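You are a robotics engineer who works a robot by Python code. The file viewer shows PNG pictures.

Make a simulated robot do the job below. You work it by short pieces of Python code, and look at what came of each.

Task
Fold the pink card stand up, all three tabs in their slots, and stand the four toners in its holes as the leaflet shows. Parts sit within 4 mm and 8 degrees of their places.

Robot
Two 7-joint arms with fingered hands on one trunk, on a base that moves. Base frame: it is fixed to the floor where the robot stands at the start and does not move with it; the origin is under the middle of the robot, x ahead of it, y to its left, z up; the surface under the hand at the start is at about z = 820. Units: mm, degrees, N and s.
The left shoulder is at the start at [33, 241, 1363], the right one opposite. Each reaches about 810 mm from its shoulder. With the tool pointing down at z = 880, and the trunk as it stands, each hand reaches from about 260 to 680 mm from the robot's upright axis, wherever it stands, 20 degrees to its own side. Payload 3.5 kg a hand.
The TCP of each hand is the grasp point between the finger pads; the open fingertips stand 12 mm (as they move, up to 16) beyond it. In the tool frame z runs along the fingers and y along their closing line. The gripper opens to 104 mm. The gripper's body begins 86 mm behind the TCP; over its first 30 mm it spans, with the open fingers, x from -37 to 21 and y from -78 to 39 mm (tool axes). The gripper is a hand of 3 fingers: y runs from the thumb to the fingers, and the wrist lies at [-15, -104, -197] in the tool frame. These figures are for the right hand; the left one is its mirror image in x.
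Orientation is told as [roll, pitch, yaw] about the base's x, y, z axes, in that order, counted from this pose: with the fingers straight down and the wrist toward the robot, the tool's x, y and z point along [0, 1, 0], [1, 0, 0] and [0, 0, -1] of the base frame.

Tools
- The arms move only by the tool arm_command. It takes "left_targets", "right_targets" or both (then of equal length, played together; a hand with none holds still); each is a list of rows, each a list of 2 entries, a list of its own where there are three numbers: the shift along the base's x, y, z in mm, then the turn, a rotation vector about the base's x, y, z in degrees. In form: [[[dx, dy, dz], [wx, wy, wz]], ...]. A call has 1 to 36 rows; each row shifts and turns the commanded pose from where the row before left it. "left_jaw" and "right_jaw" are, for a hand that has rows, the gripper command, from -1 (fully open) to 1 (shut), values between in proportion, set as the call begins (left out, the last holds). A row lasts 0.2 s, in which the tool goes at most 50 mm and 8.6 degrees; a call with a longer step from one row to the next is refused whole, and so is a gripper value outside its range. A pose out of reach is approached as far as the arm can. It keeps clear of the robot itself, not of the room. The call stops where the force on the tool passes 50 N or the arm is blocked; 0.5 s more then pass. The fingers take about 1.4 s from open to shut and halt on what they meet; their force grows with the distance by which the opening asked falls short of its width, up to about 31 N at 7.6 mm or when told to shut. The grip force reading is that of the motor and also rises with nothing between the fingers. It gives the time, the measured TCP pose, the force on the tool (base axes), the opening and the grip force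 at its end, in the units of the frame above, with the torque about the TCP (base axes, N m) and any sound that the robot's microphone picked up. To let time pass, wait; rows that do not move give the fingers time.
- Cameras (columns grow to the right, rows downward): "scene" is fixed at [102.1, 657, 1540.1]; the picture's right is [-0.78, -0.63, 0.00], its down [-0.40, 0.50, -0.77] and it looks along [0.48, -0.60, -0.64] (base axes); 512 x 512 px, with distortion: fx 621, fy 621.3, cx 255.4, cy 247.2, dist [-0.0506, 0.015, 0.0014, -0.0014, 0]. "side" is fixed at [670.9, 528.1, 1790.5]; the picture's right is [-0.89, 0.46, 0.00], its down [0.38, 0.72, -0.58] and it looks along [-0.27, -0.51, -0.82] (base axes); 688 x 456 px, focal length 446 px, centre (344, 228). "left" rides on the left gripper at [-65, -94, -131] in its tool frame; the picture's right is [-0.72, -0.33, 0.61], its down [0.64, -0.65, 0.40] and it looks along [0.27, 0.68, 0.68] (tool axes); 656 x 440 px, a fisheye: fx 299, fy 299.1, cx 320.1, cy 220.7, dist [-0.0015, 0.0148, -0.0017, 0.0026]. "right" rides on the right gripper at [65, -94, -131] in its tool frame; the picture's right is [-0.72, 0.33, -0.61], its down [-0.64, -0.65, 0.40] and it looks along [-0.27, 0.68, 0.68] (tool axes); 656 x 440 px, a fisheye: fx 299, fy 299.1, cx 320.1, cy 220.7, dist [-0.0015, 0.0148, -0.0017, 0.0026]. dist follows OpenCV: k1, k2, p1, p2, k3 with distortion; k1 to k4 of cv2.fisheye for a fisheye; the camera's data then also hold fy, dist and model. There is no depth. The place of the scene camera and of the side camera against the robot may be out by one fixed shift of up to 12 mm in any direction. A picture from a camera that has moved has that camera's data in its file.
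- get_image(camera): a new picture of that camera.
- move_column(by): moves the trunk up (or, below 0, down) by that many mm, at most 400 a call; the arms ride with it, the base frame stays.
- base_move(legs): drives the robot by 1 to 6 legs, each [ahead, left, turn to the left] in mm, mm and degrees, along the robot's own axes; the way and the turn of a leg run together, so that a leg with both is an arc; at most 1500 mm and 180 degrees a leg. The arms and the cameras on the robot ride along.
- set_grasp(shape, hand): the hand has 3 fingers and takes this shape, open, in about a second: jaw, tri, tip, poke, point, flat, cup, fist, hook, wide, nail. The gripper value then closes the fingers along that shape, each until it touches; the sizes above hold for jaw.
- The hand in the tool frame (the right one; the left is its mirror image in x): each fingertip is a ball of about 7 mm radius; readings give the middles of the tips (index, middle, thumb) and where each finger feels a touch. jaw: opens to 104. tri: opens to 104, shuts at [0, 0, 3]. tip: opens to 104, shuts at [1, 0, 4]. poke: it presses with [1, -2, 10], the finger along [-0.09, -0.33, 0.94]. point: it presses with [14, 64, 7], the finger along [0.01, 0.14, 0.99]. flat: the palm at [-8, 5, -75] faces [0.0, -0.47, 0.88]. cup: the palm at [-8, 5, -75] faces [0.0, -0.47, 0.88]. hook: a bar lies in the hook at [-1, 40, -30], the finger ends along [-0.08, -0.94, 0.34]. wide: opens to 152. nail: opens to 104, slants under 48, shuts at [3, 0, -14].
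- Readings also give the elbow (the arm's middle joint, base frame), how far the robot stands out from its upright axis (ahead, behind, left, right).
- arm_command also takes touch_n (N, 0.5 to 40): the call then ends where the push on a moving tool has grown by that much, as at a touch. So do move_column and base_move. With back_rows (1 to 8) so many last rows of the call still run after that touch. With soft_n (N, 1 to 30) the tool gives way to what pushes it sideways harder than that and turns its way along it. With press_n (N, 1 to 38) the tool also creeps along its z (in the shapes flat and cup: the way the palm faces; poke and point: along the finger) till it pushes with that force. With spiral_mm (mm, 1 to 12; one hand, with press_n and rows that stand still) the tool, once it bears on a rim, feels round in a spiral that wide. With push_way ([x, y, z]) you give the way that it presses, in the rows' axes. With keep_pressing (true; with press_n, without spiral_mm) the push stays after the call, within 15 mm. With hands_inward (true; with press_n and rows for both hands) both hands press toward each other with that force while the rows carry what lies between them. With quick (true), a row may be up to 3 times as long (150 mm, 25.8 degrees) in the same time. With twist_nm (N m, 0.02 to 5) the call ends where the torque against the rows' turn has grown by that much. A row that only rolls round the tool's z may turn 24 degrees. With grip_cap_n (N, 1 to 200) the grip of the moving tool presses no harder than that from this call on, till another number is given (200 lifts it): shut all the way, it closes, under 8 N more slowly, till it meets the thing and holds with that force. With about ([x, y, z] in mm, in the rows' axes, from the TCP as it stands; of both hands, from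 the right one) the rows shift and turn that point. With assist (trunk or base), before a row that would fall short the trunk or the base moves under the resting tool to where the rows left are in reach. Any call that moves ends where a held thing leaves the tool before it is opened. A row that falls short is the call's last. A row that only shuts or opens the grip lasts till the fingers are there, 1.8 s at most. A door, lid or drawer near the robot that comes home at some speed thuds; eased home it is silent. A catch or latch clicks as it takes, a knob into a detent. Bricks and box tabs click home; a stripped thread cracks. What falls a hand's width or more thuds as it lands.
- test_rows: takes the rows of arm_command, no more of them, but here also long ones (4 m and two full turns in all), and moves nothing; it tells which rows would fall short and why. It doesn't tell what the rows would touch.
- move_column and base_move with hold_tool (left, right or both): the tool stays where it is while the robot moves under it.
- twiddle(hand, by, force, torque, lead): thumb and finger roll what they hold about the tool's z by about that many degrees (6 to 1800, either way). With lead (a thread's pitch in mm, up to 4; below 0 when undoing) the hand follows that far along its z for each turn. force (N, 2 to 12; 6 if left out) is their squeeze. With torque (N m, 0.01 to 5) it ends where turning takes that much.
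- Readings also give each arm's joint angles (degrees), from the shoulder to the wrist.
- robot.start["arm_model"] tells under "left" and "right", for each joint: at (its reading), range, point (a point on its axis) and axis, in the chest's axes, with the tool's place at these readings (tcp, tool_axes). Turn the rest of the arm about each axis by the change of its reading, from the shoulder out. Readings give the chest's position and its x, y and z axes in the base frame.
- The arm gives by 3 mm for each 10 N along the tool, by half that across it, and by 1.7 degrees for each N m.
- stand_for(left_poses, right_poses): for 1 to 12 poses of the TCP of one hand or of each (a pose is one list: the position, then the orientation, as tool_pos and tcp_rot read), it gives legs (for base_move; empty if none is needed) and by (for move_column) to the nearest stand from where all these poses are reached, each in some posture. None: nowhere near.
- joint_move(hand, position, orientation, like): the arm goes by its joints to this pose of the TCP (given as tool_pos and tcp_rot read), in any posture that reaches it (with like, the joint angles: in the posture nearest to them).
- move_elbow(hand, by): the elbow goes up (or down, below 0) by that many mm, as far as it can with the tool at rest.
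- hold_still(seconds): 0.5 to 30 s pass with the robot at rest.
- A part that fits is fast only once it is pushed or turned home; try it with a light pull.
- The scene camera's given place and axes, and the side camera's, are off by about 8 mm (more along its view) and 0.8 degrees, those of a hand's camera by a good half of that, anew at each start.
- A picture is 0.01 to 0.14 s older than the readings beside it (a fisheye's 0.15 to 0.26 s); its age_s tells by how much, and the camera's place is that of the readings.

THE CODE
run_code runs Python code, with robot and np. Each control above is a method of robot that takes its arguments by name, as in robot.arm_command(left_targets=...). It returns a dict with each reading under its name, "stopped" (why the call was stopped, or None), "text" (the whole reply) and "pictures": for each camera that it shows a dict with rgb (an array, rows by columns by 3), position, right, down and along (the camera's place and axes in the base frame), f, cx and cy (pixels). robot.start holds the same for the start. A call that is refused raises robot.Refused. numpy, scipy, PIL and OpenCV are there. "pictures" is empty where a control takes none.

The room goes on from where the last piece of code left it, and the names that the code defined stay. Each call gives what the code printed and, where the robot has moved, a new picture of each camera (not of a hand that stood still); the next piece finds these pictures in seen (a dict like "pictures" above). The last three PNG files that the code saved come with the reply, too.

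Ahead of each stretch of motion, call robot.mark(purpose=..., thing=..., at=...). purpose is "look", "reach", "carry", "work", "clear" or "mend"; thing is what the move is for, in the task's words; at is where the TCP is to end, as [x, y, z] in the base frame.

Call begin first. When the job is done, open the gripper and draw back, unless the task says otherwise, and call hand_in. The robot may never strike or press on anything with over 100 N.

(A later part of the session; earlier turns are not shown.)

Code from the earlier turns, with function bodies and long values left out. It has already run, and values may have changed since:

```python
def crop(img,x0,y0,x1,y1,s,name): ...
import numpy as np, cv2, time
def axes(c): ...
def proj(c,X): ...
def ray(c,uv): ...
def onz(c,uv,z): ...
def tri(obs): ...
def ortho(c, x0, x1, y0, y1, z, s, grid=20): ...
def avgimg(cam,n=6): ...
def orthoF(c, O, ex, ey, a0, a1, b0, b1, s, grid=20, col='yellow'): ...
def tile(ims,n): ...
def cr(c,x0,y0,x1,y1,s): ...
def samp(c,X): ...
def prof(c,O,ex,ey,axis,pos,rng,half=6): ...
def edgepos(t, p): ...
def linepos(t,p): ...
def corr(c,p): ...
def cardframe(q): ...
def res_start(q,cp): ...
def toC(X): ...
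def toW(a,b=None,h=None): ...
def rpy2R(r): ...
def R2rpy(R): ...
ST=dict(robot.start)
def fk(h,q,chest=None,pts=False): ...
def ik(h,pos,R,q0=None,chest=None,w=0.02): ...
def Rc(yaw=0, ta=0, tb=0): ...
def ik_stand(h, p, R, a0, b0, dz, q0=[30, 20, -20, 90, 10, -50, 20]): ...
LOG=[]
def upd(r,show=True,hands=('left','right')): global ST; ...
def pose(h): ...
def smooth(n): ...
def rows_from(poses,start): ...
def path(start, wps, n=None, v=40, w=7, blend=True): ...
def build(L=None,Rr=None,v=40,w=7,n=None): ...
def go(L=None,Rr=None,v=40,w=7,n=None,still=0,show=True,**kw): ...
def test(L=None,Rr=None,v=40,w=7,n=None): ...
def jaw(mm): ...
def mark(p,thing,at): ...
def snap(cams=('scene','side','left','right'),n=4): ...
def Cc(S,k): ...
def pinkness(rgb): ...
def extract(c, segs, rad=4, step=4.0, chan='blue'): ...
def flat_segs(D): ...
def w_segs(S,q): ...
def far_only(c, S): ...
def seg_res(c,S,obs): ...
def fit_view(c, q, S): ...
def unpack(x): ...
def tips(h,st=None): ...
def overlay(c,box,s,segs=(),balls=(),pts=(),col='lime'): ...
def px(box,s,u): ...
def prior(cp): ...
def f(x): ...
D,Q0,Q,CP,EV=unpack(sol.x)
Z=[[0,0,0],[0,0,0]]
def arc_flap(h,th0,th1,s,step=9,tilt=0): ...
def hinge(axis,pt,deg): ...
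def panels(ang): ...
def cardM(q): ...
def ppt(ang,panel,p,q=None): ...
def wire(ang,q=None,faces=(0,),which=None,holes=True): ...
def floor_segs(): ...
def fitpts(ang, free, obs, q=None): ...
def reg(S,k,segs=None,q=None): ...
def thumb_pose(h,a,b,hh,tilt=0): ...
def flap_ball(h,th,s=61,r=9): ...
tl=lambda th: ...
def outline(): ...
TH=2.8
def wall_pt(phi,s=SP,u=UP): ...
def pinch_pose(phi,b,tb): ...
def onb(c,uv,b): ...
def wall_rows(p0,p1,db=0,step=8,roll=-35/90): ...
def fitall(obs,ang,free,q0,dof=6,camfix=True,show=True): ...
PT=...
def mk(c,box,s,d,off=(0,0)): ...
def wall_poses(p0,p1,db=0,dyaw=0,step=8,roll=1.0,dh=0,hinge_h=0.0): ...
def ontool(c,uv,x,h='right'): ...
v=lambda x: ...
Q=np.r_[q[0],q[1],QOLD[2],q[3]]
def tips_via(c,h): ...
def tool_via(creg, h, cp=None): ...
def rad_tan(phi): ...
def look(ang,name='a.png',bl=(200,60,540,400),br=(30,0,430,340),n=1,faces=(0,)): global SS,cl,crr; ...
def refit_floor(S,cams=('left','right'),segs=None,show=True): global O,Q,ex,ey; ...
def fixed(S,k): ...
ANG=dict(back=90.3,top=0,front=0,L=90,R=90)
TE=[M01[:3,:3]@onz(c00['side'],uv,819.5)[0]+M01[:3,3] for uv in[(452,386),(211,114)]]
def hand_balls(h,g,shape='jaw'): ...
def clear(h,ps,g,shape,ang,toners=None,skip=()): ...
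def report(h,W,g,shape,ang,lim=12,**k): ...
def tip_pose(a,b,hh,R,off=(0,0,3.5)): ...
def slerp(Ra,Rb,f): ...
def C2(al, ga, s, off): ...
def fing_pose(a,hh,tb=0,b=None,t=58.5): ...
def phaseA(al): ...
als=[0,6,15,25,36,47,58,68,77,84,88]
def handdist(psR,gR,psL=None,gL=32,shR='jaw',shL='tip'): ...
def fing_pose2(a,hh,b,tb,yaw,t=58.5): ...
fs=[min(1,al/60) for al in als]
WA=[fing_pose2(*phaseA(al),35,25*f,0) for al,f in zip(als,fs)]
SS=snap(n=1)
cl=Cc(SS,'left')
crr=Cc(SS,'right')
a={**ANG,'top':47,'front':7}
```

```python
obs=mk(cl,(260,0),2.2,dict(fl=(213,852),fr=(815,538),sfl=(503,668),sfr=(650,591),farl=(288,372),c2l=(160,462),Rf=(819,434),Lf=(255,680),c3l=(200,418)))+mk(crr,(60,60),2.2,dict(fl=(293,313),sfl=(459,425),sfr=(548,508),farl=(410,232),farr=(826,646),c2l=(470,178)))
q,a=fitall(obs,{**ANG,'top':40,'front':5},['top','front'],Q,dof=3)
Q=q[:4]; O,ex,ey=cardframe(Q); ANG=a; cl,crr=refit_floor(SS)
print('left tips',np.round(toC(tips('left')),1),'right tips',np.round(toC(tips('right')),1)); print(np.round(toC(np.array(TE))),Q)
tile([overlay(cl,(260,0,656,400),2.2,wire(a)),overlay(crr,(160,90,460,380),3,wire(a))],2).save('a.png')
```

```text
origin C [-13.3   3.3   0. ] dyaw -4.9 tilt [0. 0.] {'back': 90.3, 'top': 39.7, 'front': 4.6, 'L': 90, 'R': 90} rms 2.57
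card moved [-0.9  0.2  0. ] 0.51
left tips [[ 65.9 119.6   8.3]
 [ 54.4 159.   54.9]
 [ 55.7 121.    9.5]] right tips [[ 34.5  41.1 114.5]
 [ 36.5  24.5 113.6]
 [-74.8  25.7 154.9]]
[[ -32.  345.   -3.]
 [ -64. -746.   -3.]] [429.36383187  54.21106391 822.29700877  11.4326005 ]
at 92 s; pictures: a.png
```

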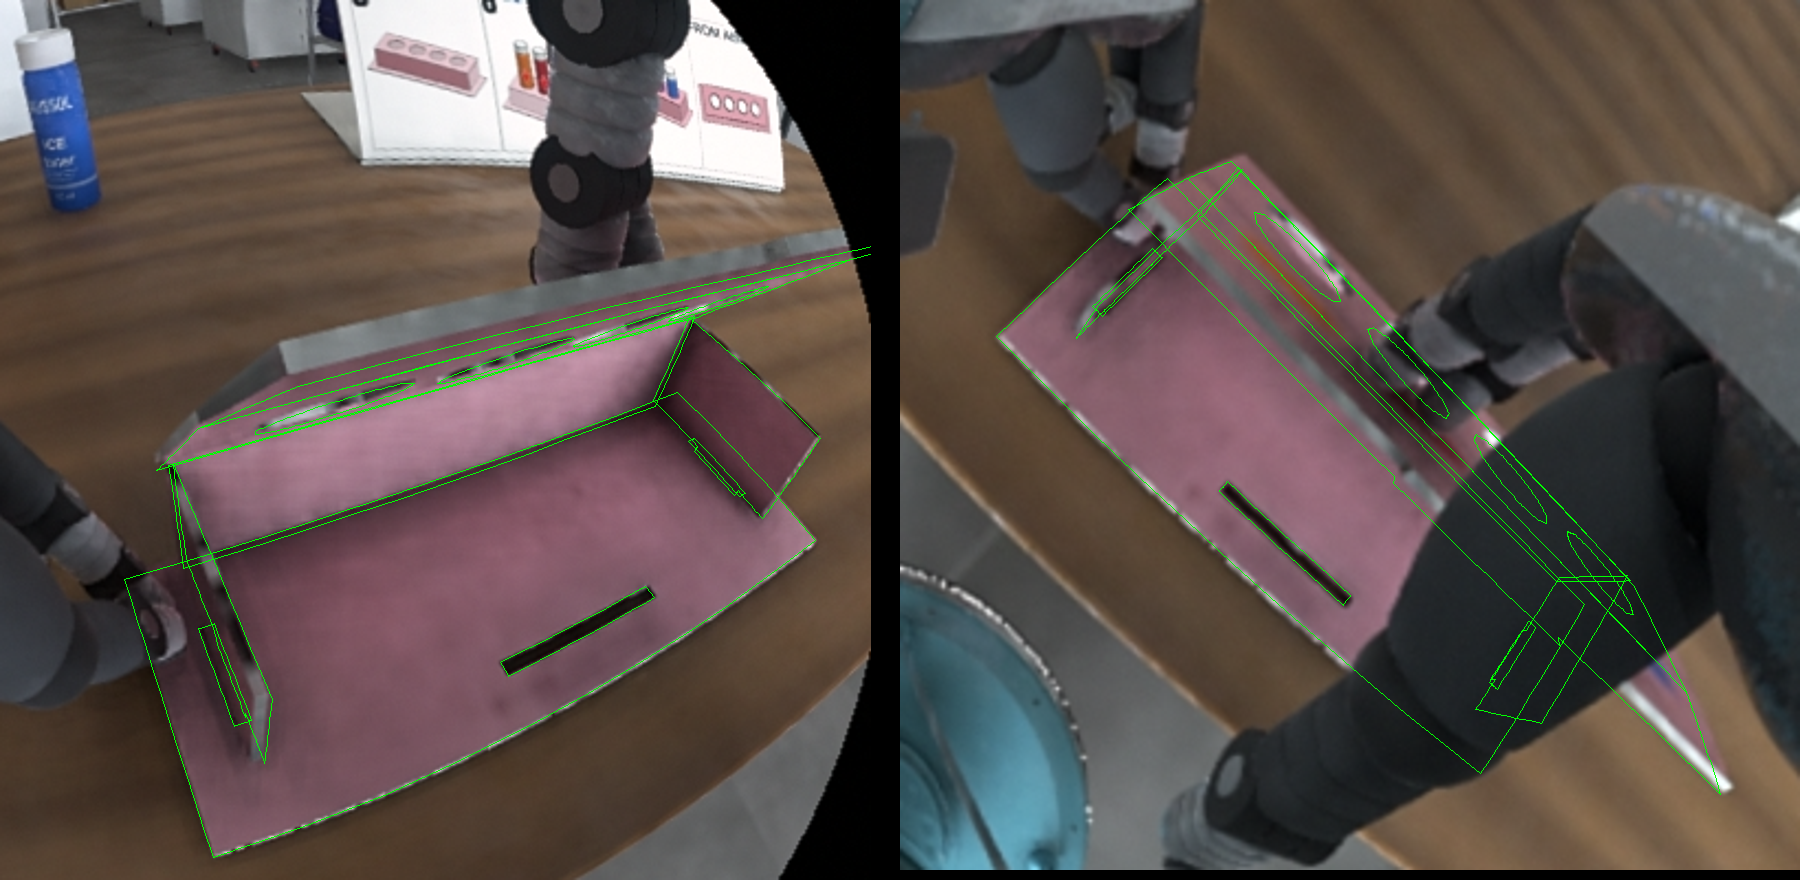

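```python
als2=[46,55,64,73,80,85,87]
WA=[fing_pose2(*C2(al,5,15-9*(al-39.5)/47.5,7+2.5*(al-39.5)/47.5),33,19+4*(al-39.5)/47.5,4.6*(1-(al-39.5)/47.5)) for al in als2]
t=robot.test_rows(right_targets=rows_from(WA,pose('right')))['text']; print(t)
if 'every row' in t:
    r=upd(robot.arm_command(right_targets=rows_from(WA,pose('right'))+[Z]*2))
SS=snap(n=2); cl,crr=refit_floor(SS); a={**ANG,'top':87,'front':4}
tile([overlay(cl,(260,100,656,440),2.2,wire(a)),overlay(crr,(120,60,460,400),2.6,wire(a))],2).save('a.png')
```

```text
every row is in reach
right fingertips at the last pose, as now bent (base frame): [[420.0, 93.0, 879.0], [433.0, 79.0, 876.0], [325.0, 70.0, 926.0]]
t 96.7 stopped: None
  left C [ 59.2 122.2  10.9] rot [-31.8, 1.4, 15.7] F [ 1.3 -1.4 20. ] gap 0.0 grip 10.0 tips [[-1.1, 6.3, 3.7], [8.6, -2.3, -59.7], [0.2, -3.8, 1.8]]
  right C [-43.8  35.4  82.2] rot [-0.2, 23.2, 11.2] F [ 0.7 -0.7  1.7] gap 96.3 grip 0.0 tips [[6.4, 59.1, 2.8], [-9.4, 59.2, 4.5], [-0.3, -59.5, 1.0]]
   left_mean force : [2.03, -1.23, 20.83]
   left_still pressing with : 20
   right_mean force : [0.91, -0.12, 2.53]
   right_touch : [None, [-8.4, 61.4, 11.7], None]
   right joints allow a turn about the tool's z of : [90.0, -80.0]
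card moved [0.8 0.6 0. ] -1.05
at 98 s; pictures: scene, right, side, a.png
```

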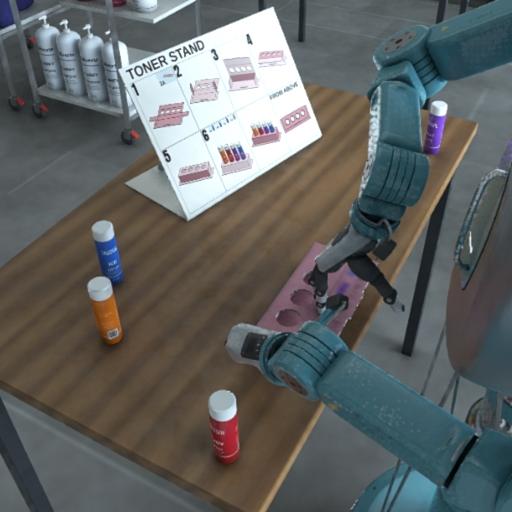

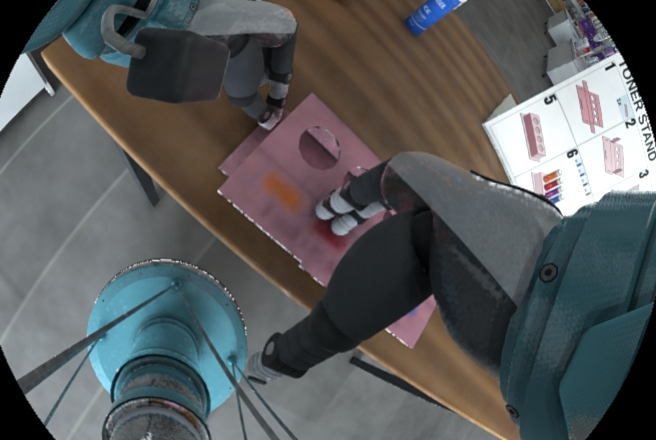

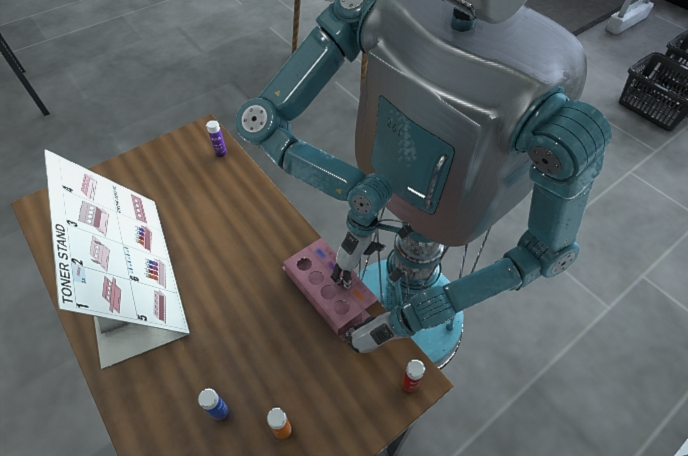

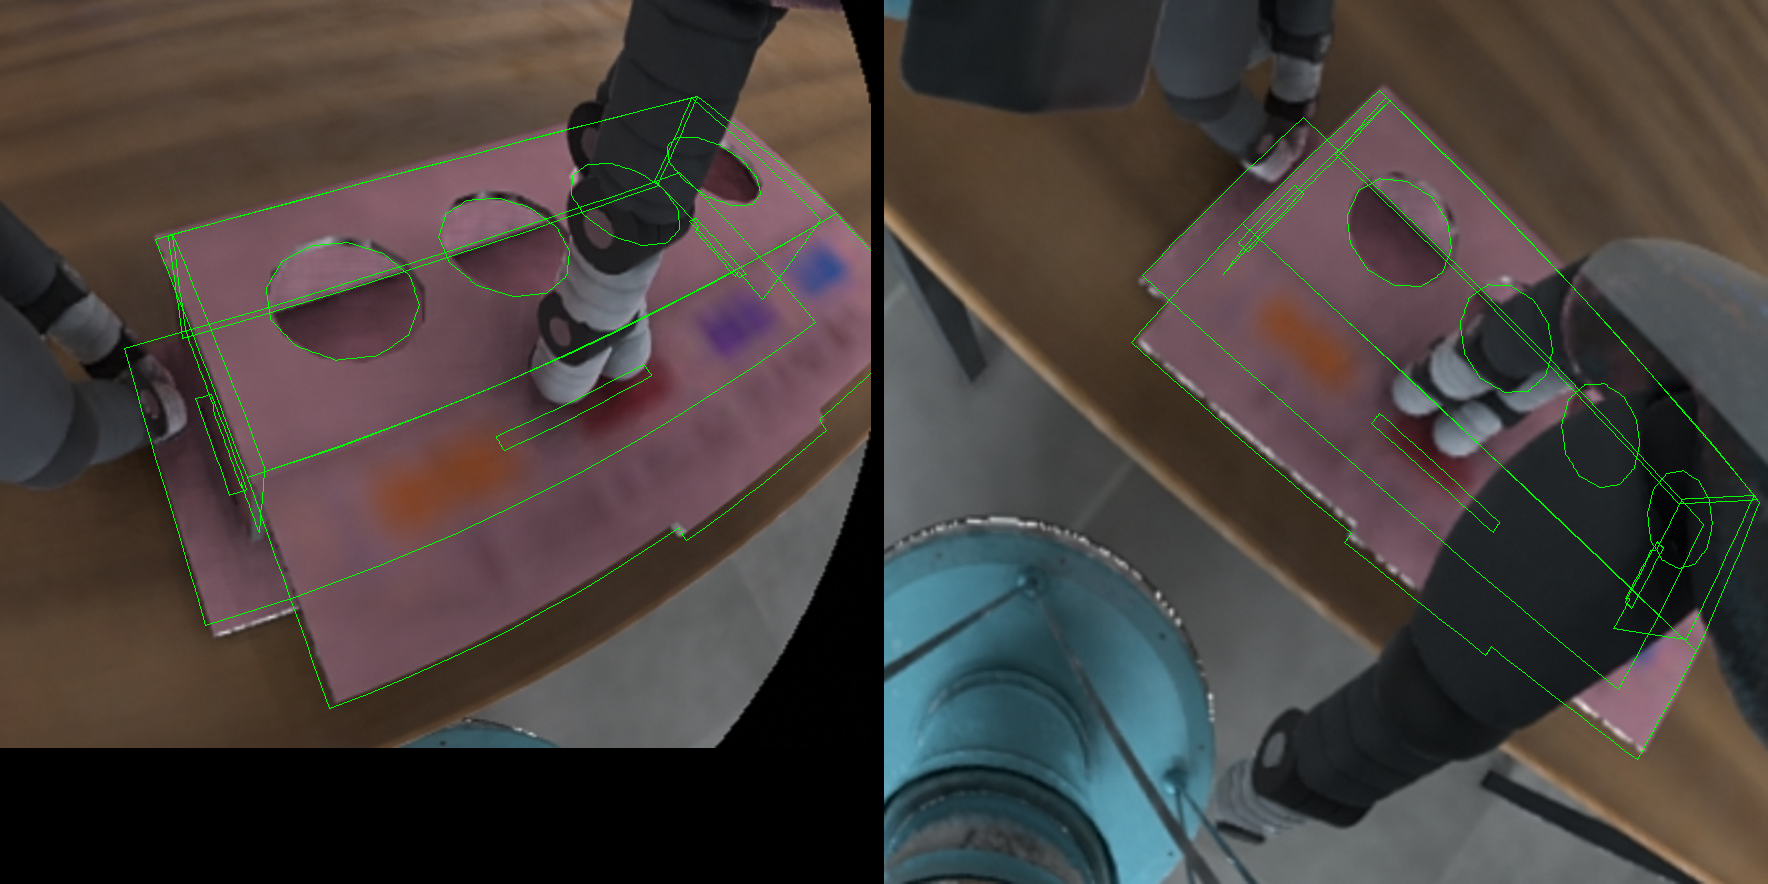

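```python
for k in list(PT):
    if PT[k][0] in('top','front'): PT[k+'o']=(PT[k][0],(PT[k][1][0],PT[k][1][1],-TH))
PT['tabl']=('front',(D['tab'],29,-TH/2)); PT['tabr']=('front',(D['tab'],-29,-TH/2))
cl,crr=Cc(SS,'left'),Cc(SS,'right')
obs=mk(cl,(260,100),2.2,dict(fl=(213,631),farlo=(334,703),h0o=(346,296),h1o=(504,242),tabl=(683,536)))+mk(crr,(120,60),2.6,dict(fl=(257,279),farlo=(254,341),farro=(759,750),c2lo=(502,86),h0o=(519,228),tabl=(466,535)))
q,a=fitall(obs,{**ANG,'top':85,'front':3},['top','front'],Q,dof=3)
Q=q[:4]; O,ex,ey=cardframe(Q); ANG=a; print(Q,np.round(toC(tips('right')),1),np.round(toC(tips('left')),1))
tile([overlay(cl,(260,100,656,440),2.2,wire(a,faces=(-TH,))),overlay(crr,(120,60,460,400),2.6,wire(a,faces=(-TH,)))],2).save('a.png')
```

```text
origin C [ 1.7 -0.9  0. ] dyaw 0.7 tilt [0. 0.] {'back': 90.3, 'top': 92.9, 'front': -6.9, 'L': 90, 'R': 90} rms 1.18
[431.89425816  54.39460307 822.29700877  11.12151594] [[   6.7   41.9   56.3]
 [   6.1   26.1   54.8]
 [-101.6   35.1  104.7]] [[ 62.5 120.4   8.2]
 [ 51.8 161.4  57.2]
 [ 52.3 121.7   9.4]]
at 98 s; pictures: a.png
```

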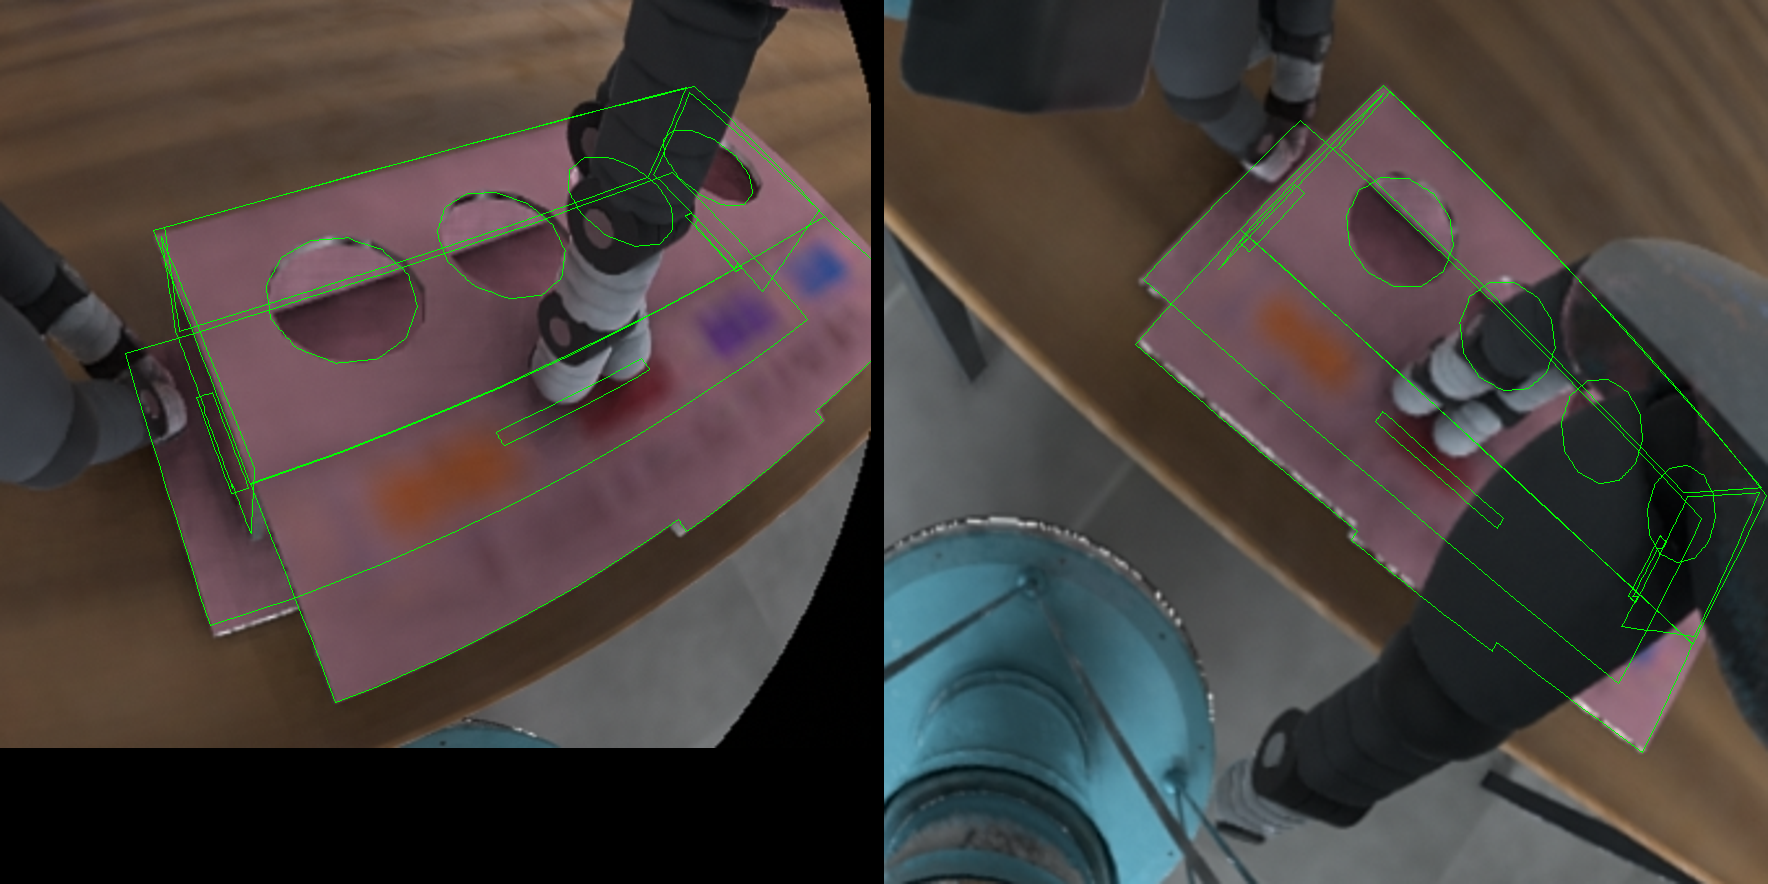

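```python
Q=np.array([429.9,54.3,Q[2],11.4]); O,ex,ey=cardframe(Q)
BP=8
def th_pose(a,hh,tb,g,b=None): return tip_pose(a,BP if b is None else b,hh,Rc(0,0,tb),(0,-(g/2+7.7),2))
W=[fing_pose2(*C2(al,3,s,9.5),b,23,0) for al,s,b in[(80,7,33),(69,9,32),(58,11,31),(47,13,29)]]
W+=path(W[-1],[th_pose(-28,152,18,103,b=17),th_pose(6,137,12,103)],None,26)
t=robot.test_rows(right_targets=rows_from(W,pose('right')))['text']; print(t); print([handdist(w,104) for w in W])
report('right',W[3:],104,'jaw',{**ANG,'top':52,'front':0})
if 'every row' in t:
    mark('reach','front panel of the pink card stand',W[-1][0])
    r=upd(robot.arm_command(right_targets=rows_from(W,pose('right')))); print(np.round(toC(tips('right')),1),r['right_joint angles'])
SS=snap(n=2); cl,crr=Cc(SS,'left'),Cc(SS,'right'); a={**ANG,'top':52,'front':0}
tile([overlay(cl,(260,60,656,420),2.2,wire(a,faces=(-TH,))),overlay(crr,(100,80,460,440),2.4,wire(a,faces=(-TH,)))],2).save('a.png')
```

```text
every row is in reach
right fingertips at the last pose, as now bent (base frame): [[546.0, 92.0, 932.0], [549.0, 75.0, 931.0], [434.0, 64.0, 960.0]]
[58.6, 64.3, 70.6, 76.9, 76.9, 79.1, 84.6, 91.6, 92.5]
0 [-22.  31. 134.] {'top': 11.3, 'front': 7.7}
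1 [ -9.  28. 134.] {}
2 [ 11.  22. 135.] {}
3 [ 32.  16. 135.] {}
4 [ 51.  11. 130.] {}
5 [ 64.   8. 127.] {}
t 102.3 stopped: None
  left C [ 58.6 122.3  10.8] rot [-31.8, 1.4, 15.7] F [ 2.5 -2.6 20.4] gap 0.0 grip 9.5 tips [[-1.1, 6.3, 3.7], [8.6, -2.3, -59.7], [0.2, -3.8, 1.8]]
  right C [ 63.5   8.3 126.2] rot [0.0, 12.6, 11.2] F [-0.1 -0.9  0.2] gap 96.3 grip 0.0 tips [[6.4, 59.1, 2.8], [-10.7, 60.2, 3.4], [-0.3, -59.5, 1.0]]
   left_still pressing with : 20
   right joints allow a turn about the tool's z of : [100.0, -230.0]
[[120.6  14.5 110.6]
 [121.5  -2.6 109.8]
 [  5.2   8.2 138.2]] [72.6, 13.4, -96.5, 109.1, 42.8, -90.4, 99.4]
at 103 s; pictures: scene, right, side, a.png
```

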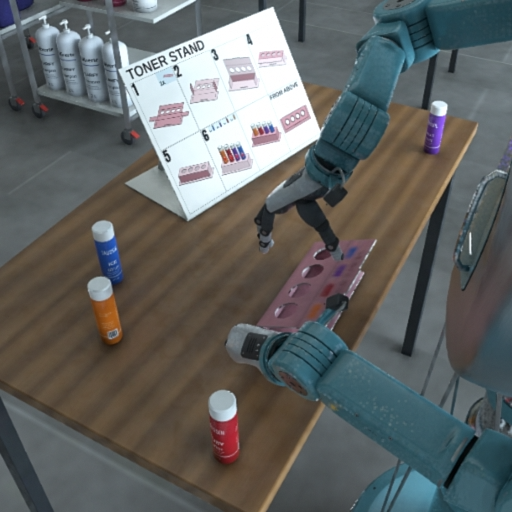

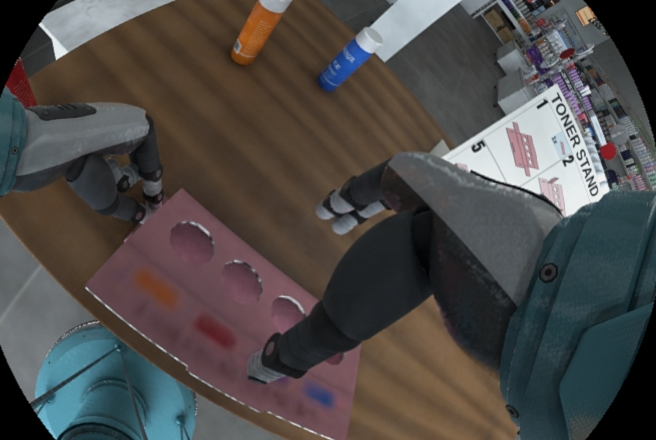

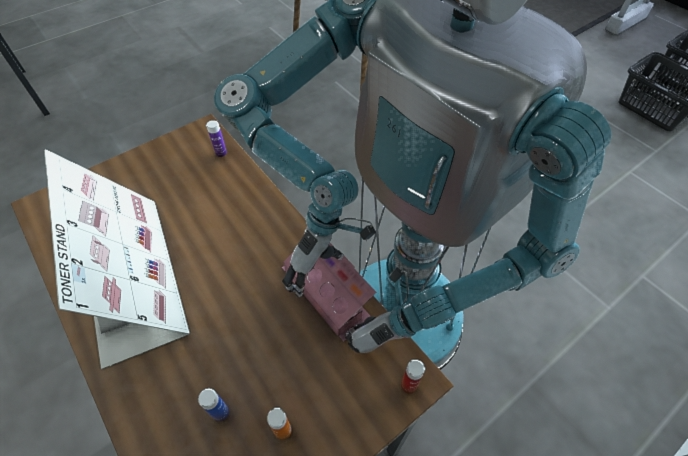

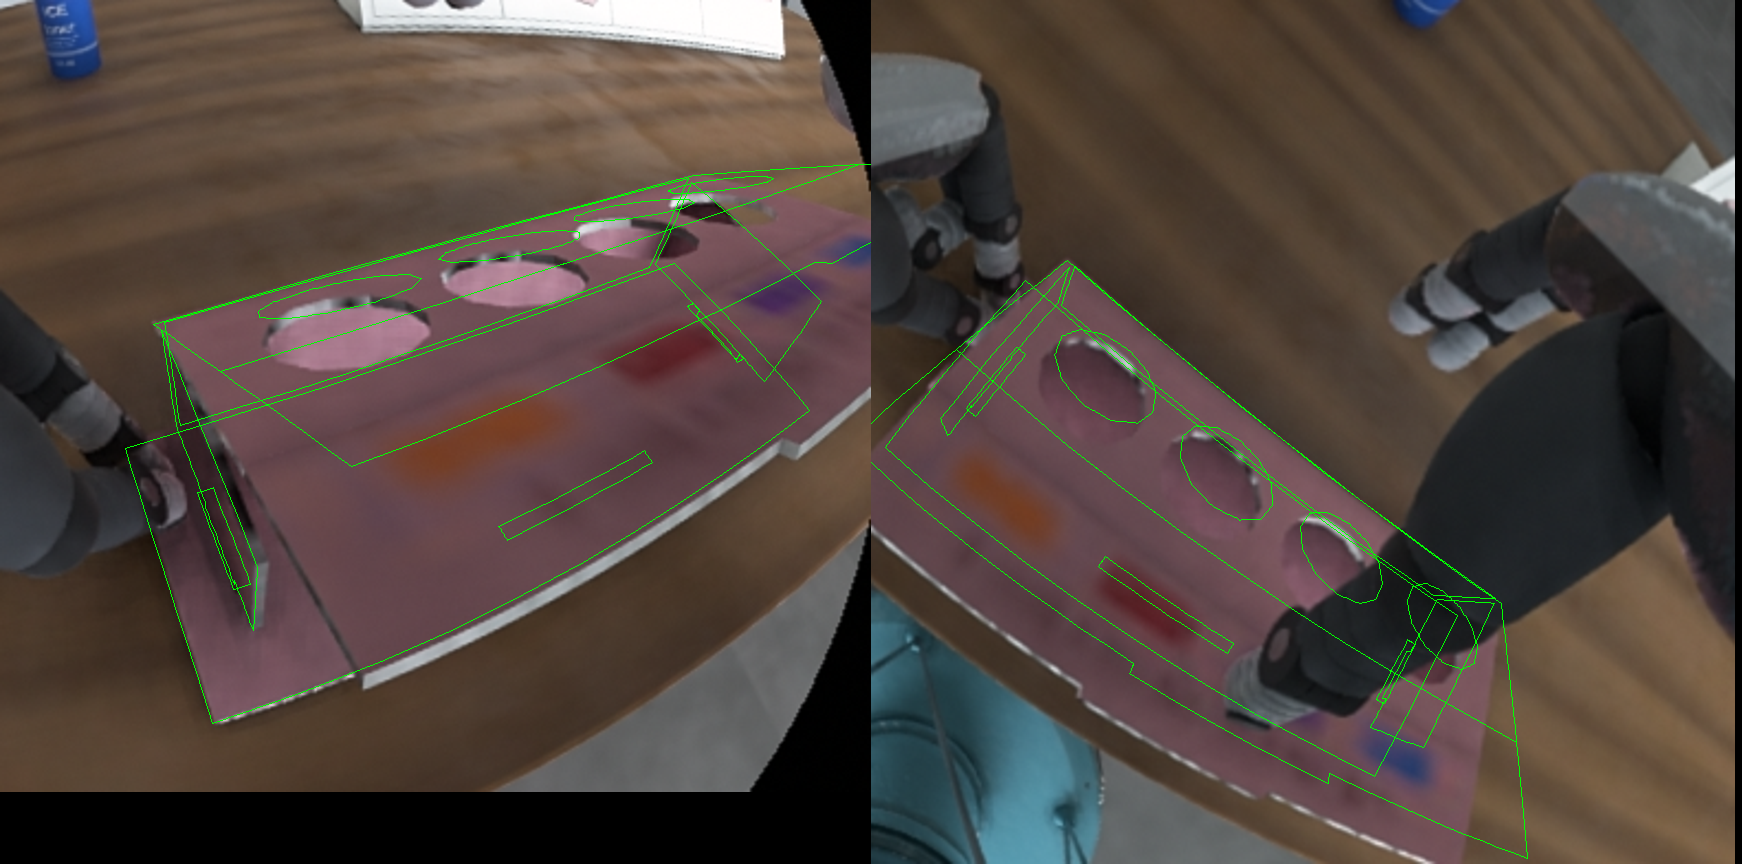

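```python
import inspect
SS=snap()
cl=Cc(SS,'left'); crr=Cc(SS,'right'); cs=fixed(SS,'scene'); cd=fixed(SS,'side')
A0=dict(ANG,top=66,front=0)
tile([overlay(cl,(0,0,656,440),1.5,wire(A0,faces=(-2.8,),which=['top','front'])),overlay(crr,(0,0,656,440),1.5,wire(A0,faces=(-2.8,),which=['top','front']))],2).save('a.png')
def bx(c,r=70):
    u=proj(c,toW(40,0,30)[None])[0]; return (u[0]-r*1.3,u[1]-r,u[0]+r*1.3,u[1]+r)
tile([overlay(cs,bx(cs,90),4,wire(A0,faces=(-2.8,),which=['top','front','floor'])),overlay(cd,bx(cd,60),6,wire(A0,faces=(-2.8,),which=['top','front','floor']))],2).save('b.png')
```

```text
at 108 s; pictures: a.png, b.png
```

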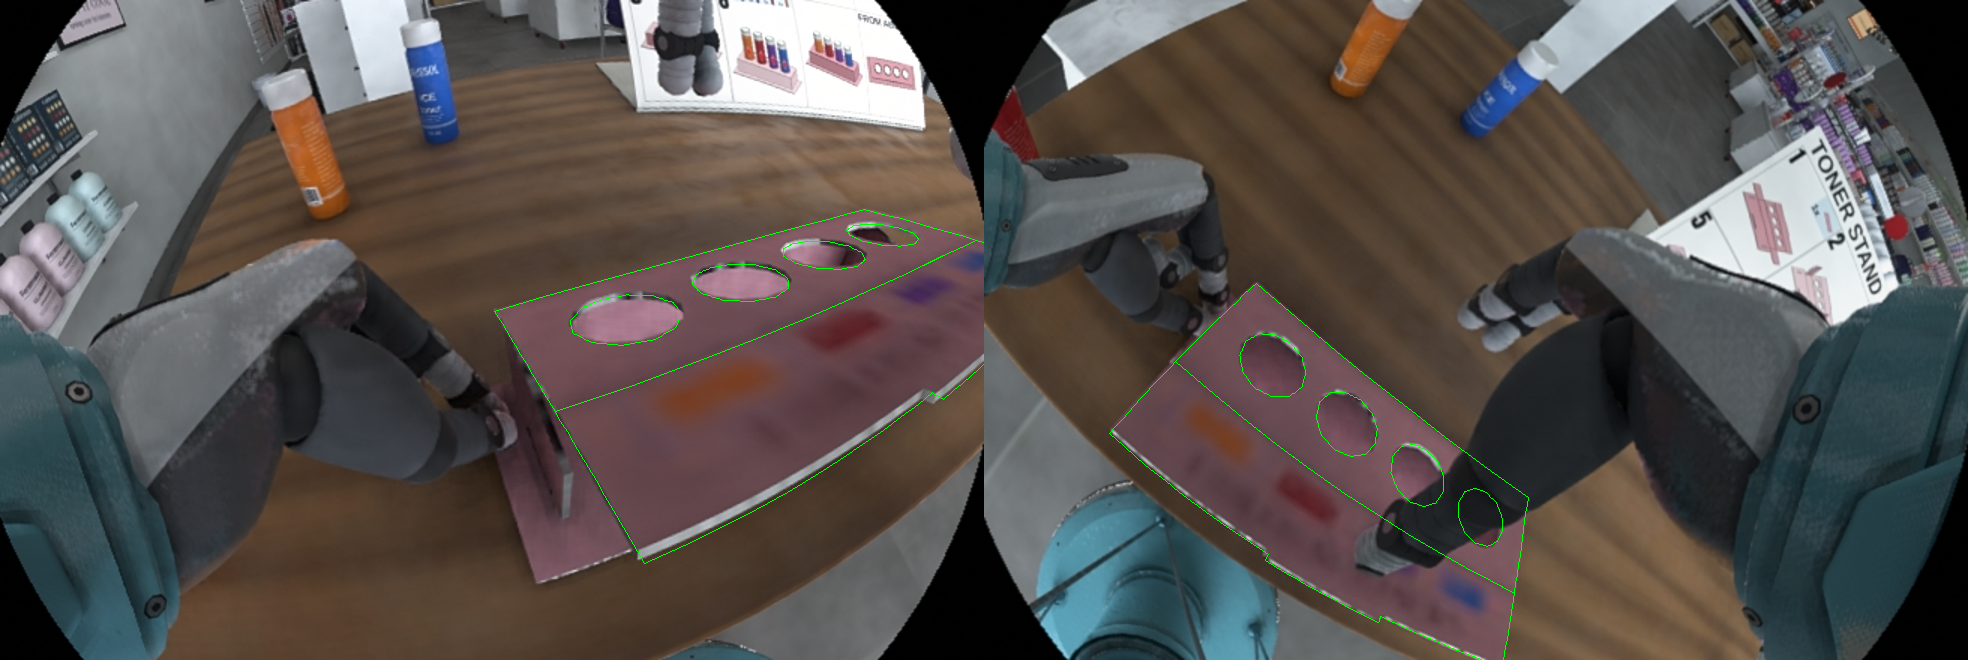

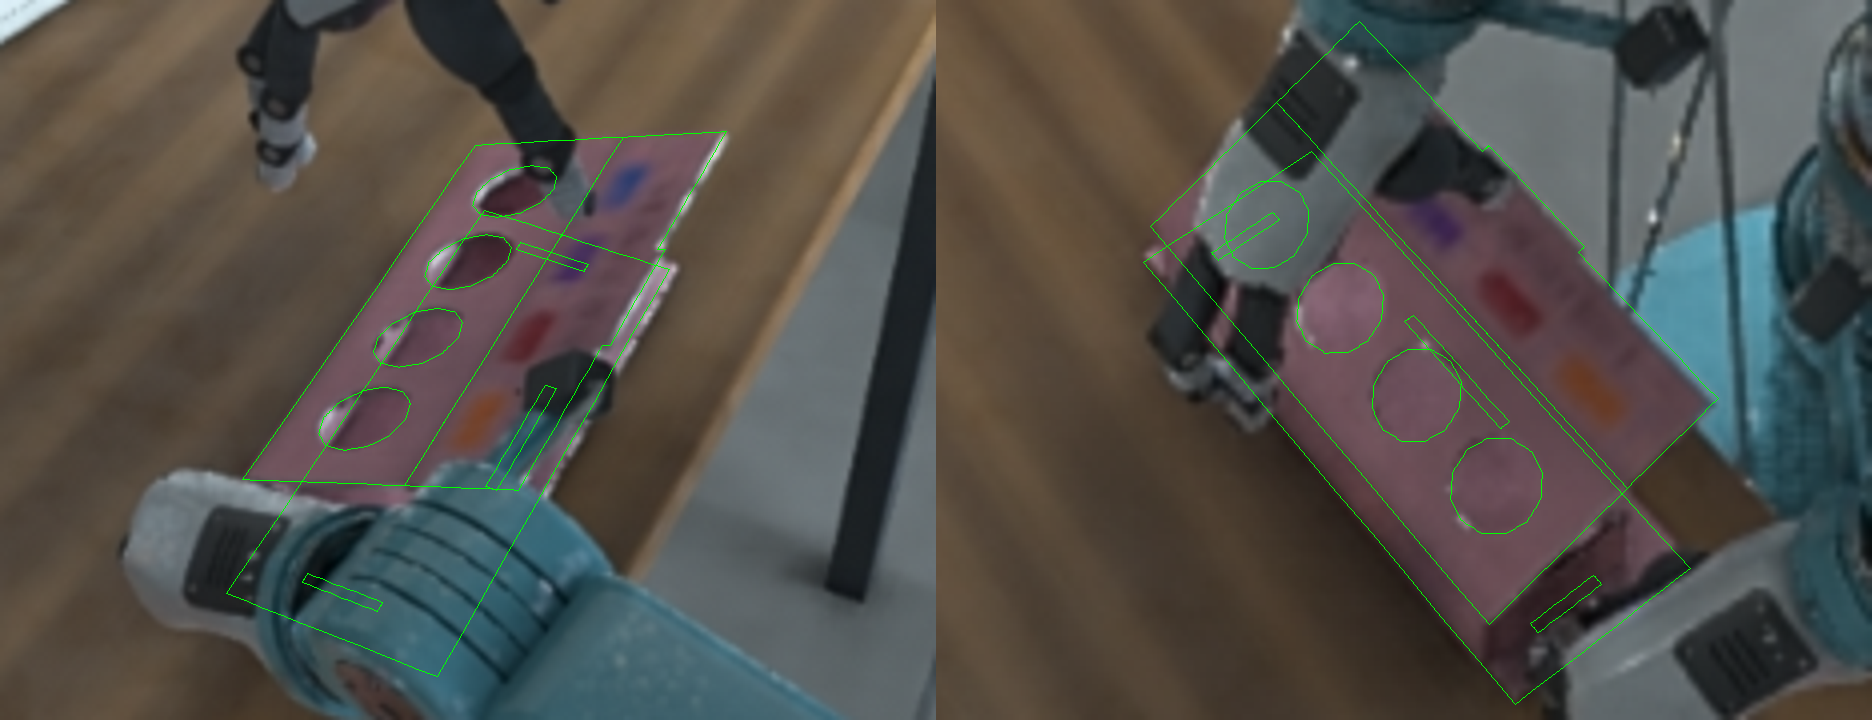

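```python
ANG.update(top=66,front=0)
seen_=set()
for l in LOG:
    for h in('left','right'):
        if h+'_fingertips' in l:
            k=(round(l[h+'_finger_gap']),str(l[h+'_fingertips']))
            if k not in seen_: seen_.add(k); print(h,l.get('time_s'),l[h+'_finger_gap'],l[h+'_fingertips'])
print(ST['text'])
```

```text
left 1.8 103.9 [[-6.4, 57.7, 2.4], [10.7, 59.0, 4.0], [0.2, -59.0, 1.6]]
right 1.8 103.7 [[5.8, 57.9, 3.0], [-11.7, 58.8, 3.7], [0.1, -58.7, 1.1]]
left 4.0 97.9 [[1.0, 57.4, 2.1], [9.6, -3.0, -43.2], [0.2, -59.0, 1.6]]
left 5.1 97.6 [[1.0, 57.4, 2.1], [9.4, -3.5, -47.0], [-0.5, -60.7, 1.6]]
right 5.1 98.7 [[0.8, 58.0, 3.3], [-9.3, -3.1, -44.8], [0.1, -58.7, 1.1]]
left 7.3 48.5 [[-0.7, 30.9, -13.4], [9.5, -4.2, -47.4], [-1.1, -31.1, -13.4]]
right 7.3 48.8 [[1.5, 31.2, -14.2], [-9.4, -3.8, -47.1], [1.6, -31.2, -13.7]]
left 9.3 47.3 [[-0.7, 30.9, -13.4], [9.5, -4.2, -47.4], [-1.0, -31.9, -13.4]]
left 10.0 47.7 [[-0.7, 30.9, -13.4], [9.5, -4.2, -47.4], [-1.0, -31.9, -13.4]]
right 12.9 0.2 [[4.5, 3.7, -13.2], [-9.4, -4.3, -49.0], [1.5, -7.4, -15.0]]
right 14.1 47.7 [[1.2, 30.9, -13.0], [-9.1, -3.1, -46.7], [1.5, -31.9, -14.9]]
right 15.7 48.1 [[1.2, 30.9, -13.0], [-9.1, -3.1, -46.7], [0.0, -32.4, -14.3]]
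right 16.6 47.9 [[1.2, 30.9, -13.0], [-9.1, -3.1, -46.7], [0.6, -31.3, -13.8]]
right 17.7 36.6 [[1.9, 24.7, -14.1], [-8.7, -3.6, -48.8], [1.5, -27.1, -14.8]]
left 19.1 48.1 [[-0.7, 30.9, -13.4], [9.5, -4.2, -47.4], [-0.4, -30.3, -13.4]]
right 19.1 36.5 [[0.5, 24.8, -13.6], [-9.0, -3.0, -54.2], [1.5, -27.1, -14.8]]
left 20.2 47.8 [[-0.7, 30.9, -13.4], [9.5, -4.2, -47.4], [-0.9, -31.8, -14.3]]
right 20.2 26.6 [[1.4, 18.1, -14.6], [-8.5, -4.7, -47.1], [1.6, -21.7, -14.3]]
right 22.7 48.6 [[1.6, 31.4, -14.0], [-8.5, -4.7, -47.1], [1.5, -32.3, -13.6]]
right 24.7 48.0 [[1.6, 31.4, -14.0], [-8.5, -4.7, -47.1], [1.5, -32.3, -13.6]]
right 34.6 48.2 [[1.6, 31.4, -14.0], [-8.5, -4.7, -47.1], [-0.5, -31.8, -13.9]]
right 36.9 5.4 [[4.8, 7.7, -14.5], [-9.5, -4.0, -48.7], [2.9, -10.9, -15.8]]
right 38.6 2.4 [[4.0, 5.5, -15.7], [-9.4, -3.9, -50.2], [3.2, -6.7, -17.3]]
right 40.3 2.6 [[4.6, 7.1, -15.1], [-9.0, -3.8, -49.1], [3.2, -6.7, -17.3]]
left 41.4 36.7 [[-2.2, 24.7, -14.0], [9.1, -3.1, -48.7], [-1.1, -27.4, -14.7]]
left 43.4 35.9 [[-2.2, 24.7, -14.0], [9.4, -3.3, -56.2], [-1.1, -27.4, -14.7]]
left 46.0 48.1 [[-1.0, 31.3, -12.8], [8.4, -3.9, -46.8], [0.7, -32.0, -13.6]]
right 46.0 2.5 [[4.6, 7.1, -15.1], [-9.0, -3.8, -49.1], [3.2, -6.7, -17.3]]
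left 48.9 48.1 [[-1.0, 31.3, -12.8], [8.4, -3.9, -46.8], [-1.8, -31.8, -14.1]]
left 50.3 48.2 [[-1.0, 31.3, -12.8], [8.4, -3.9, -46.8], [0.3, -31.8, -14.2]]
left 51.2 92.3 [[0.5, 57.3, 2.3], [8.4, -3.9, -46.8], [-1.0, -57.8, 1.6]]
left 54.9 22.8 [[-0.6, 19.5, 4.0], [8.4, -3.9, -46.8], [0.3, -20.1, 2.7]]
left 56.6 0.0 [[-0.8, 4.9, 4.0], [8.4, -3.9, -46.8], [0.8, -10.9, 3.6]]
left 58.2 0.0 [[-2.6, 3.0, 4.2], [8.9, -2.9, -59.9], [-0.9, -10.5, 3.1]]
right 58.2 3.5 [[5.7, 6.2, -16.0], [-7.4, -4.3, -52.6], [3.9, -8.3, -17.5]]
left 59.1 0.0 [[-2.6, 3.0, 4.2], [8.4, -1.4, -57.5], [-0.7, -9.0, 3.3]]
right 59.1 4.1 [[4.8, 5.6, -15.9], [-7.4, -4.3, -52.6], [3.9, -8.3, -17.5]]
left 60.2 0.0 [[-2.6, 3.0, 4.2], [8.4, -1.4, -57.5], [-0.3, -8.7, 1.4]]
right 60.2 3.9 [[3.2, 8.8, -14.5], [-8.0, -4.2, -50.9], [1.5, -9.3, -15.0]]
left 61.4 0.0 [[-2.6, 3.0, 4.2], [8.4, -1.4, -57.5], [-0.7, -8.7, 2.8]]
right 61.4 4.9 [[3.2, 8.8, -14.5], [-9.2, -3.8, -47.2], [2.1, -8.6, -16.2]]
right 62.4 3.6 [[2.7, 9.2, -13.3], [-9.2, -3.8, -47.2], [2.5, -8.3, -14.7]]
left 63.9 0.0 [[-2.6, 3.0, 4.2], [8.8, -2.6, -58.6], [0.3, -7.9, 3.3]]
right 63.9 10.7 [[2.7, 11.6, -13.1], [-9.2, -3.8, -47.2], [3.3, -12.0, -15.2]]
right 65.4 7.3 [[4.1, 6.4, -18.2], [-7.7, -4.4, -54.7], [3.1, -6.3, -18.7]]
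left 67.1 0.0 [[-2.6, 3.0, 4.2], [8.8, -2.6, -58.6], [-0.1, -9.7, 3.0]]
right 67.1 7.3 [[4.6, 5.9, -17.9], [-8.4, -4.0, -49.2], [2.9, -8.3, -18.4]]
left 68.5 0.0 [[-2.7, 3.0, 3.7], [8.8, -2.6, -58.6], [-0.9, -9.0, 2.6]]
left 71.3 0.0 [[-2.7, 3.0, 3.7], [8.8, -2.6, -58.6], [0.0, -9.1, 3.0]]
left 72.4 0.0 [[-1.7, 3.2, 4.0], [9.5, -2.0, -58.0], [0.0, -9.1, 3.0]]
left 78.9 31.8 [[-0.1, 23.8, 4.3], [7.9, -4.0, -46.9], [0.4, -24.4, 3.4]]
right 78.9 7.5 [[4.6, 5.9, -17.9], [-8.4, -4.0, -49.2], [2.9, -8.3, -18.4]]
left 80.4 28.6 [[-2.1, 13.1, 0.5], [8.7, -2.8, -50.8], [-1.9, -10.9, 0.5]]
left 82.7 33.8 [[0.3, 28.6, 4.3], [9.6, -4.7, -47.2], [2.2, -24.8, 2.3]]
right 82.7 20.0 [[3.0, 17.1, -13.6], [-9.4, -3.8, -47.3], [1.6, -18.4, -15.1]]
left 83.6 36.7 [[0.3, 26.3, 4.4], [9.6, -4.7, -47.2], [0.2, -22.8, 1.6]]
right 83.6 95.2 [[5.4, 58.1, 3.1], [-11.3, 52.2, 5.1], [0.9, -58.1, 2.6]]
left 88.6 30.1 [[-0.5, 22.6, 4.7], [9.6, -4.7, -47.2], [0.2, -21.7, 2.7]]
right 88.6 98.1 [[5.3, 59.4, 2.6], [-10.5, 58.8, 3.7], [-0.3, -59.5, 1.0]]
left 89.9 8.7 [[-1.6, 17.7, 4.4], [9.6, -4.7, -47.2], [-1.4, -7.8, 2.2]]
left 91.7 0.0 [[-1.1, 6.3, 3.7], [8.6, -3.4, -56.9], [0.2, -3.8, 1.8]]
right 91.7 95.4 [[6.2, 57.9, 3.2], [-10.5, 58.8, 3.7], [-0.3, -59.5, 1.0]]
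left 96.7 0.0 [[-1.1, 6.3, 3.7], [8.6, -2.3, -59.7], [0.2, -3.8, 1.8]]
right 96.7 96.3 [[6.4, 59.1, 2.8], [-9.4, 59.2, 4.5], [-0.3, -59.5, 1.0]]
right 102.3 96.3 [[6.4, 59.1, 2.8], [-10.7, 60.2, 3.4], [-0.3, -59.5, 1.0]]
time_s: 102.3
left_tool_pos: [463.2, 185.8, 833.1]
left_tcp_rot: [-31.8, 1.4, 15.7]
left_force: [3.0, -2.0, 20.4]
left_still pressing with: 20
left_ft_torque: [-0.02, -0.1, -0.02]
left_finger_gap: 0.0
left_grasp_force: 9.5
left_shape: tip
left_fingertips: [[-1.1, 6.3, 3.7], [8.6, -2.3, -59.7], [0.2, -3.8, 1.8]]
left_joint angles: [-12.0, 12.1, -10.9, 110.9, 25.2, -49.7, 23.3]
left_elbow: [57.3, 276.7, 1009.1]
right_tool_pos: [490.5, 75.0, 948.5]
right_tcp_rot: [0.0, 12.6, 11.2]
right_force: [0.1, -0.9, 0.2]
right_ft_torque: [0.03, -0.01, 0.03]
right_finger_gap: 96.3
right_grasp_force: 0.0
right_shape: jaw
right_fingertips: [[6.4, 59.1, 2.8], [-10.7, 60.2, 3.4], [-0.3, -59.5, 1.0]]
right_joint angles: [72.6, 13.4, -96.5, 109.1, 42.8, -90.4, 99.4]
right_elbow: [504.6, -220.0, 1190.9]
right joints allow a turn about the tool's z of: [100.0, -230.0]
trunk travel left (down, up): [-399.0, 356.0]
robot x, y, heading: [128.7, -8.3, 12.3]
stands out: [453.0, 240.0, 357.0, 338.0]
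chest position: [152.5, -9.0, 1305.0]
chest axes: [[0.9751, 0.2131, -0.0618], [-0.2134, 0.977, 0.0005], [0.0604, 0.0127, 0.9981]]
at 108 s; pictures: none, as the robot has not moved
```

```python
seq=[(66,0,35,13,12),(72,3,34.5,10.5,12),(78,5,34,10.2,12),(84,6.5,34,10,11.5),(90,8,33.5,10,11),(90,15,34,10,10),(90,22,35,9.8,8.5),(90,31,36,9.6,7),(90,40,37.5,9.4,5)]
W=[th_pose(*C2(al,ga,s,off),tb,104) for al,ga,s,off,tb in seq]
for (al,ga,s,off,tb),ps in zip(seq,W):
    f=toC(ps[0]+ps[1]@np.array([-2,59.5,3.2])); print(al,ga,'thumb',np.round(C2(al,ga,s,off),1),'fing',np.round(f,1),'tcp',np.round(toC(ps[0]),1),handdist(ps,104,gL=0))
report('right',W,104,'jaw',[dict(ANG,top=q[0],front=q[1]) for q in seq])
test(Rr=W,v=12,w=3)
```

```text
66 0 thumb [-5.  98.8] fing [111.3   6.   72.8] tcp [53.8  8.  88.3] 58.1
72 3 thumb [-11.5  84.8] fing [104.8   6.   58.8] tcp [47.3  8.  74.3] 46.1
78 5 thumb [-15.3  72.8] fing [101.1   6.   46.9] tcp [43.5  8.  62.4] 37.1
84 6.5 thumb [-17.9  60.9] fing [98.6  6.  36. ] tcp [41.  8. 51.] 29.2
90 8 thumb [-18.8  49.1] fing [98.   6.  25.2] tcp [40.2  8.  39.7] 22.9
90 15 thumb [-19.6  44.7] fing [97.6  6.  22.8] tcp [39.5  8.  36.3] 20.9
90 22 thumb [-20.3  39.8] fing [97.5  6.  21. ] tcp [39.1  8.  33. ] 19.1
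90 31 thumb [-19.9  33.5] fing [98.3  6.  17.8] tcp [39.6  8.  28.2] 17.6
90 40 thumb [-18.8  26.9] fing [99.8  6.  15.4] tcp [40.8  8.  23.7] 17.1
0 [54.  8. 88.] {'front': 2.7}
1 [47.  8. 74.] {'front': 0.2}
2 [44.  8. 62.] {'back': 6.5, 'top': 7.6, 'front': -0.2}
3 [41.  8. 51.] {'back': 3.9, 'top': 7.8, 'front': -0.4}
4 [40.  8. 40.] {'back': 3.3, 'top': 10.4, 'front': -0.4}
5 [40.  8. 36.] {'back': 2.9, 'top': 10.8, 'front': -0.4}
6 [39.  8. 33.] {'back': 2.7, 'top': 10.6, 'front': -0.5}
7 [40.  8. 28.] {'back': 3.6, 'top': 11.7, 'front': -0.7}
8 [41.  8. 24.] {'back': 5.1, 'front': -0.9, 'table': 10.1}
every row is in reach
right fingertips at the last pose, as now bent (base frame): [[525.0, 88.0, 838.0], [529.0, 71.0, 837.0], [411.0, 59.0, 849.0]]
at 110 s; pictures: scene, side
```

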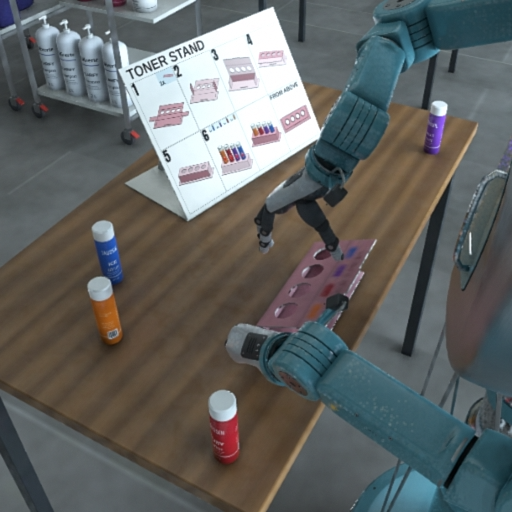

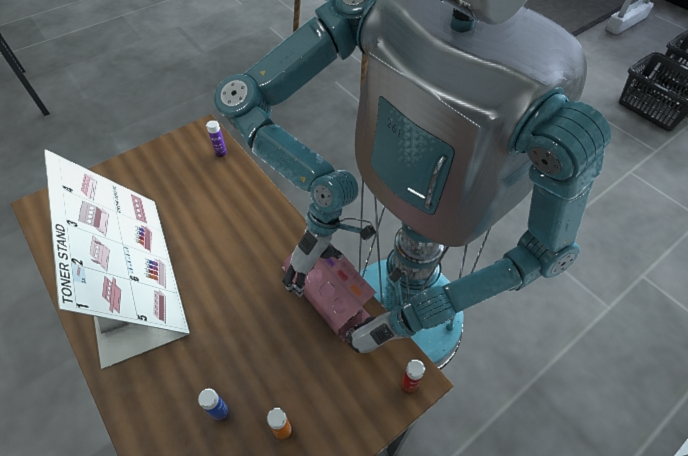

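```python
BP=3
W=[th_pose(*C2(al,ga,s,off),tb,104) for al,ga,s,off,tb in seq]
ps=path(pose('right'),W[:1],3)+path(W[0],W[1:],11,v=12,w=3)
mark('work','front panel of the pink card stand',W[-1][0])
r=upd(robot.arm_command(right_targets=rows_from(ps,pose('right'))+[Z]*2))
def look(A,s=1.5,n=3,faces=(-2.8,),which=('top','front','floor')):
    global SS,cl,crr,cs,cd
    SS=snap(n=n); cl=Cc(SS,'left'); crr=Cc(SS,'right'); cs=fixed(SS,'scene'); cd=fixed(SS,'side')
    B=[(x,7.5) for x in tips('right')]
    tile([overlay(cl,(300,100,656,440),2.7,wire(A,faces=faces,which=which),B),overlay(crr,(60,100,416,440),2.7,wire(A,faces=faces,which=which),B)],2).save('a.png')
look(dict(ANG,top=90,front=40)); print(np.round(toC(tips('right')),1))
```

```text
t 113.7 stopped: None
  left C [ 58.6 122.4  10.8] rot [-31.8, 1.4, 15.7] F [ 2.5 -0.5 20.6] gap 0.0 grip 10.1 tips [[-1.1, 6.3, 3.7], [8.6, -2.3, -59.7], [0.2, -3.8, 1.8]]
  right C [41.   3.5 27.6] rot [0.0, 5.5, 11.7] F [ 1.  -1.3  8.2] gap 92.3 grip 0.0 tips [[6.4, 59.1, 2.8], [-10.7, 60.2, 3.4], [1.0, -58.0, 0.9]]
   left_mean force : [2.63, -0.8, 20.67]
   left_still pressing with : 20
   right_mean force : [0.2, -0.96, 10.24]
   right_touch : [[7.8, 43.6, -21.9], None, [0.8, -53.8, 5.3]]
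   right joints allow a turn about the tool's z of : [100.0, -90.0]
[[ 99.5  10.2  19.2]
 [100.6  -6.9  18.4]
 [-16.8   4.2  32.3]]
at 116 s; pictures: scene, right, side, a.png
```

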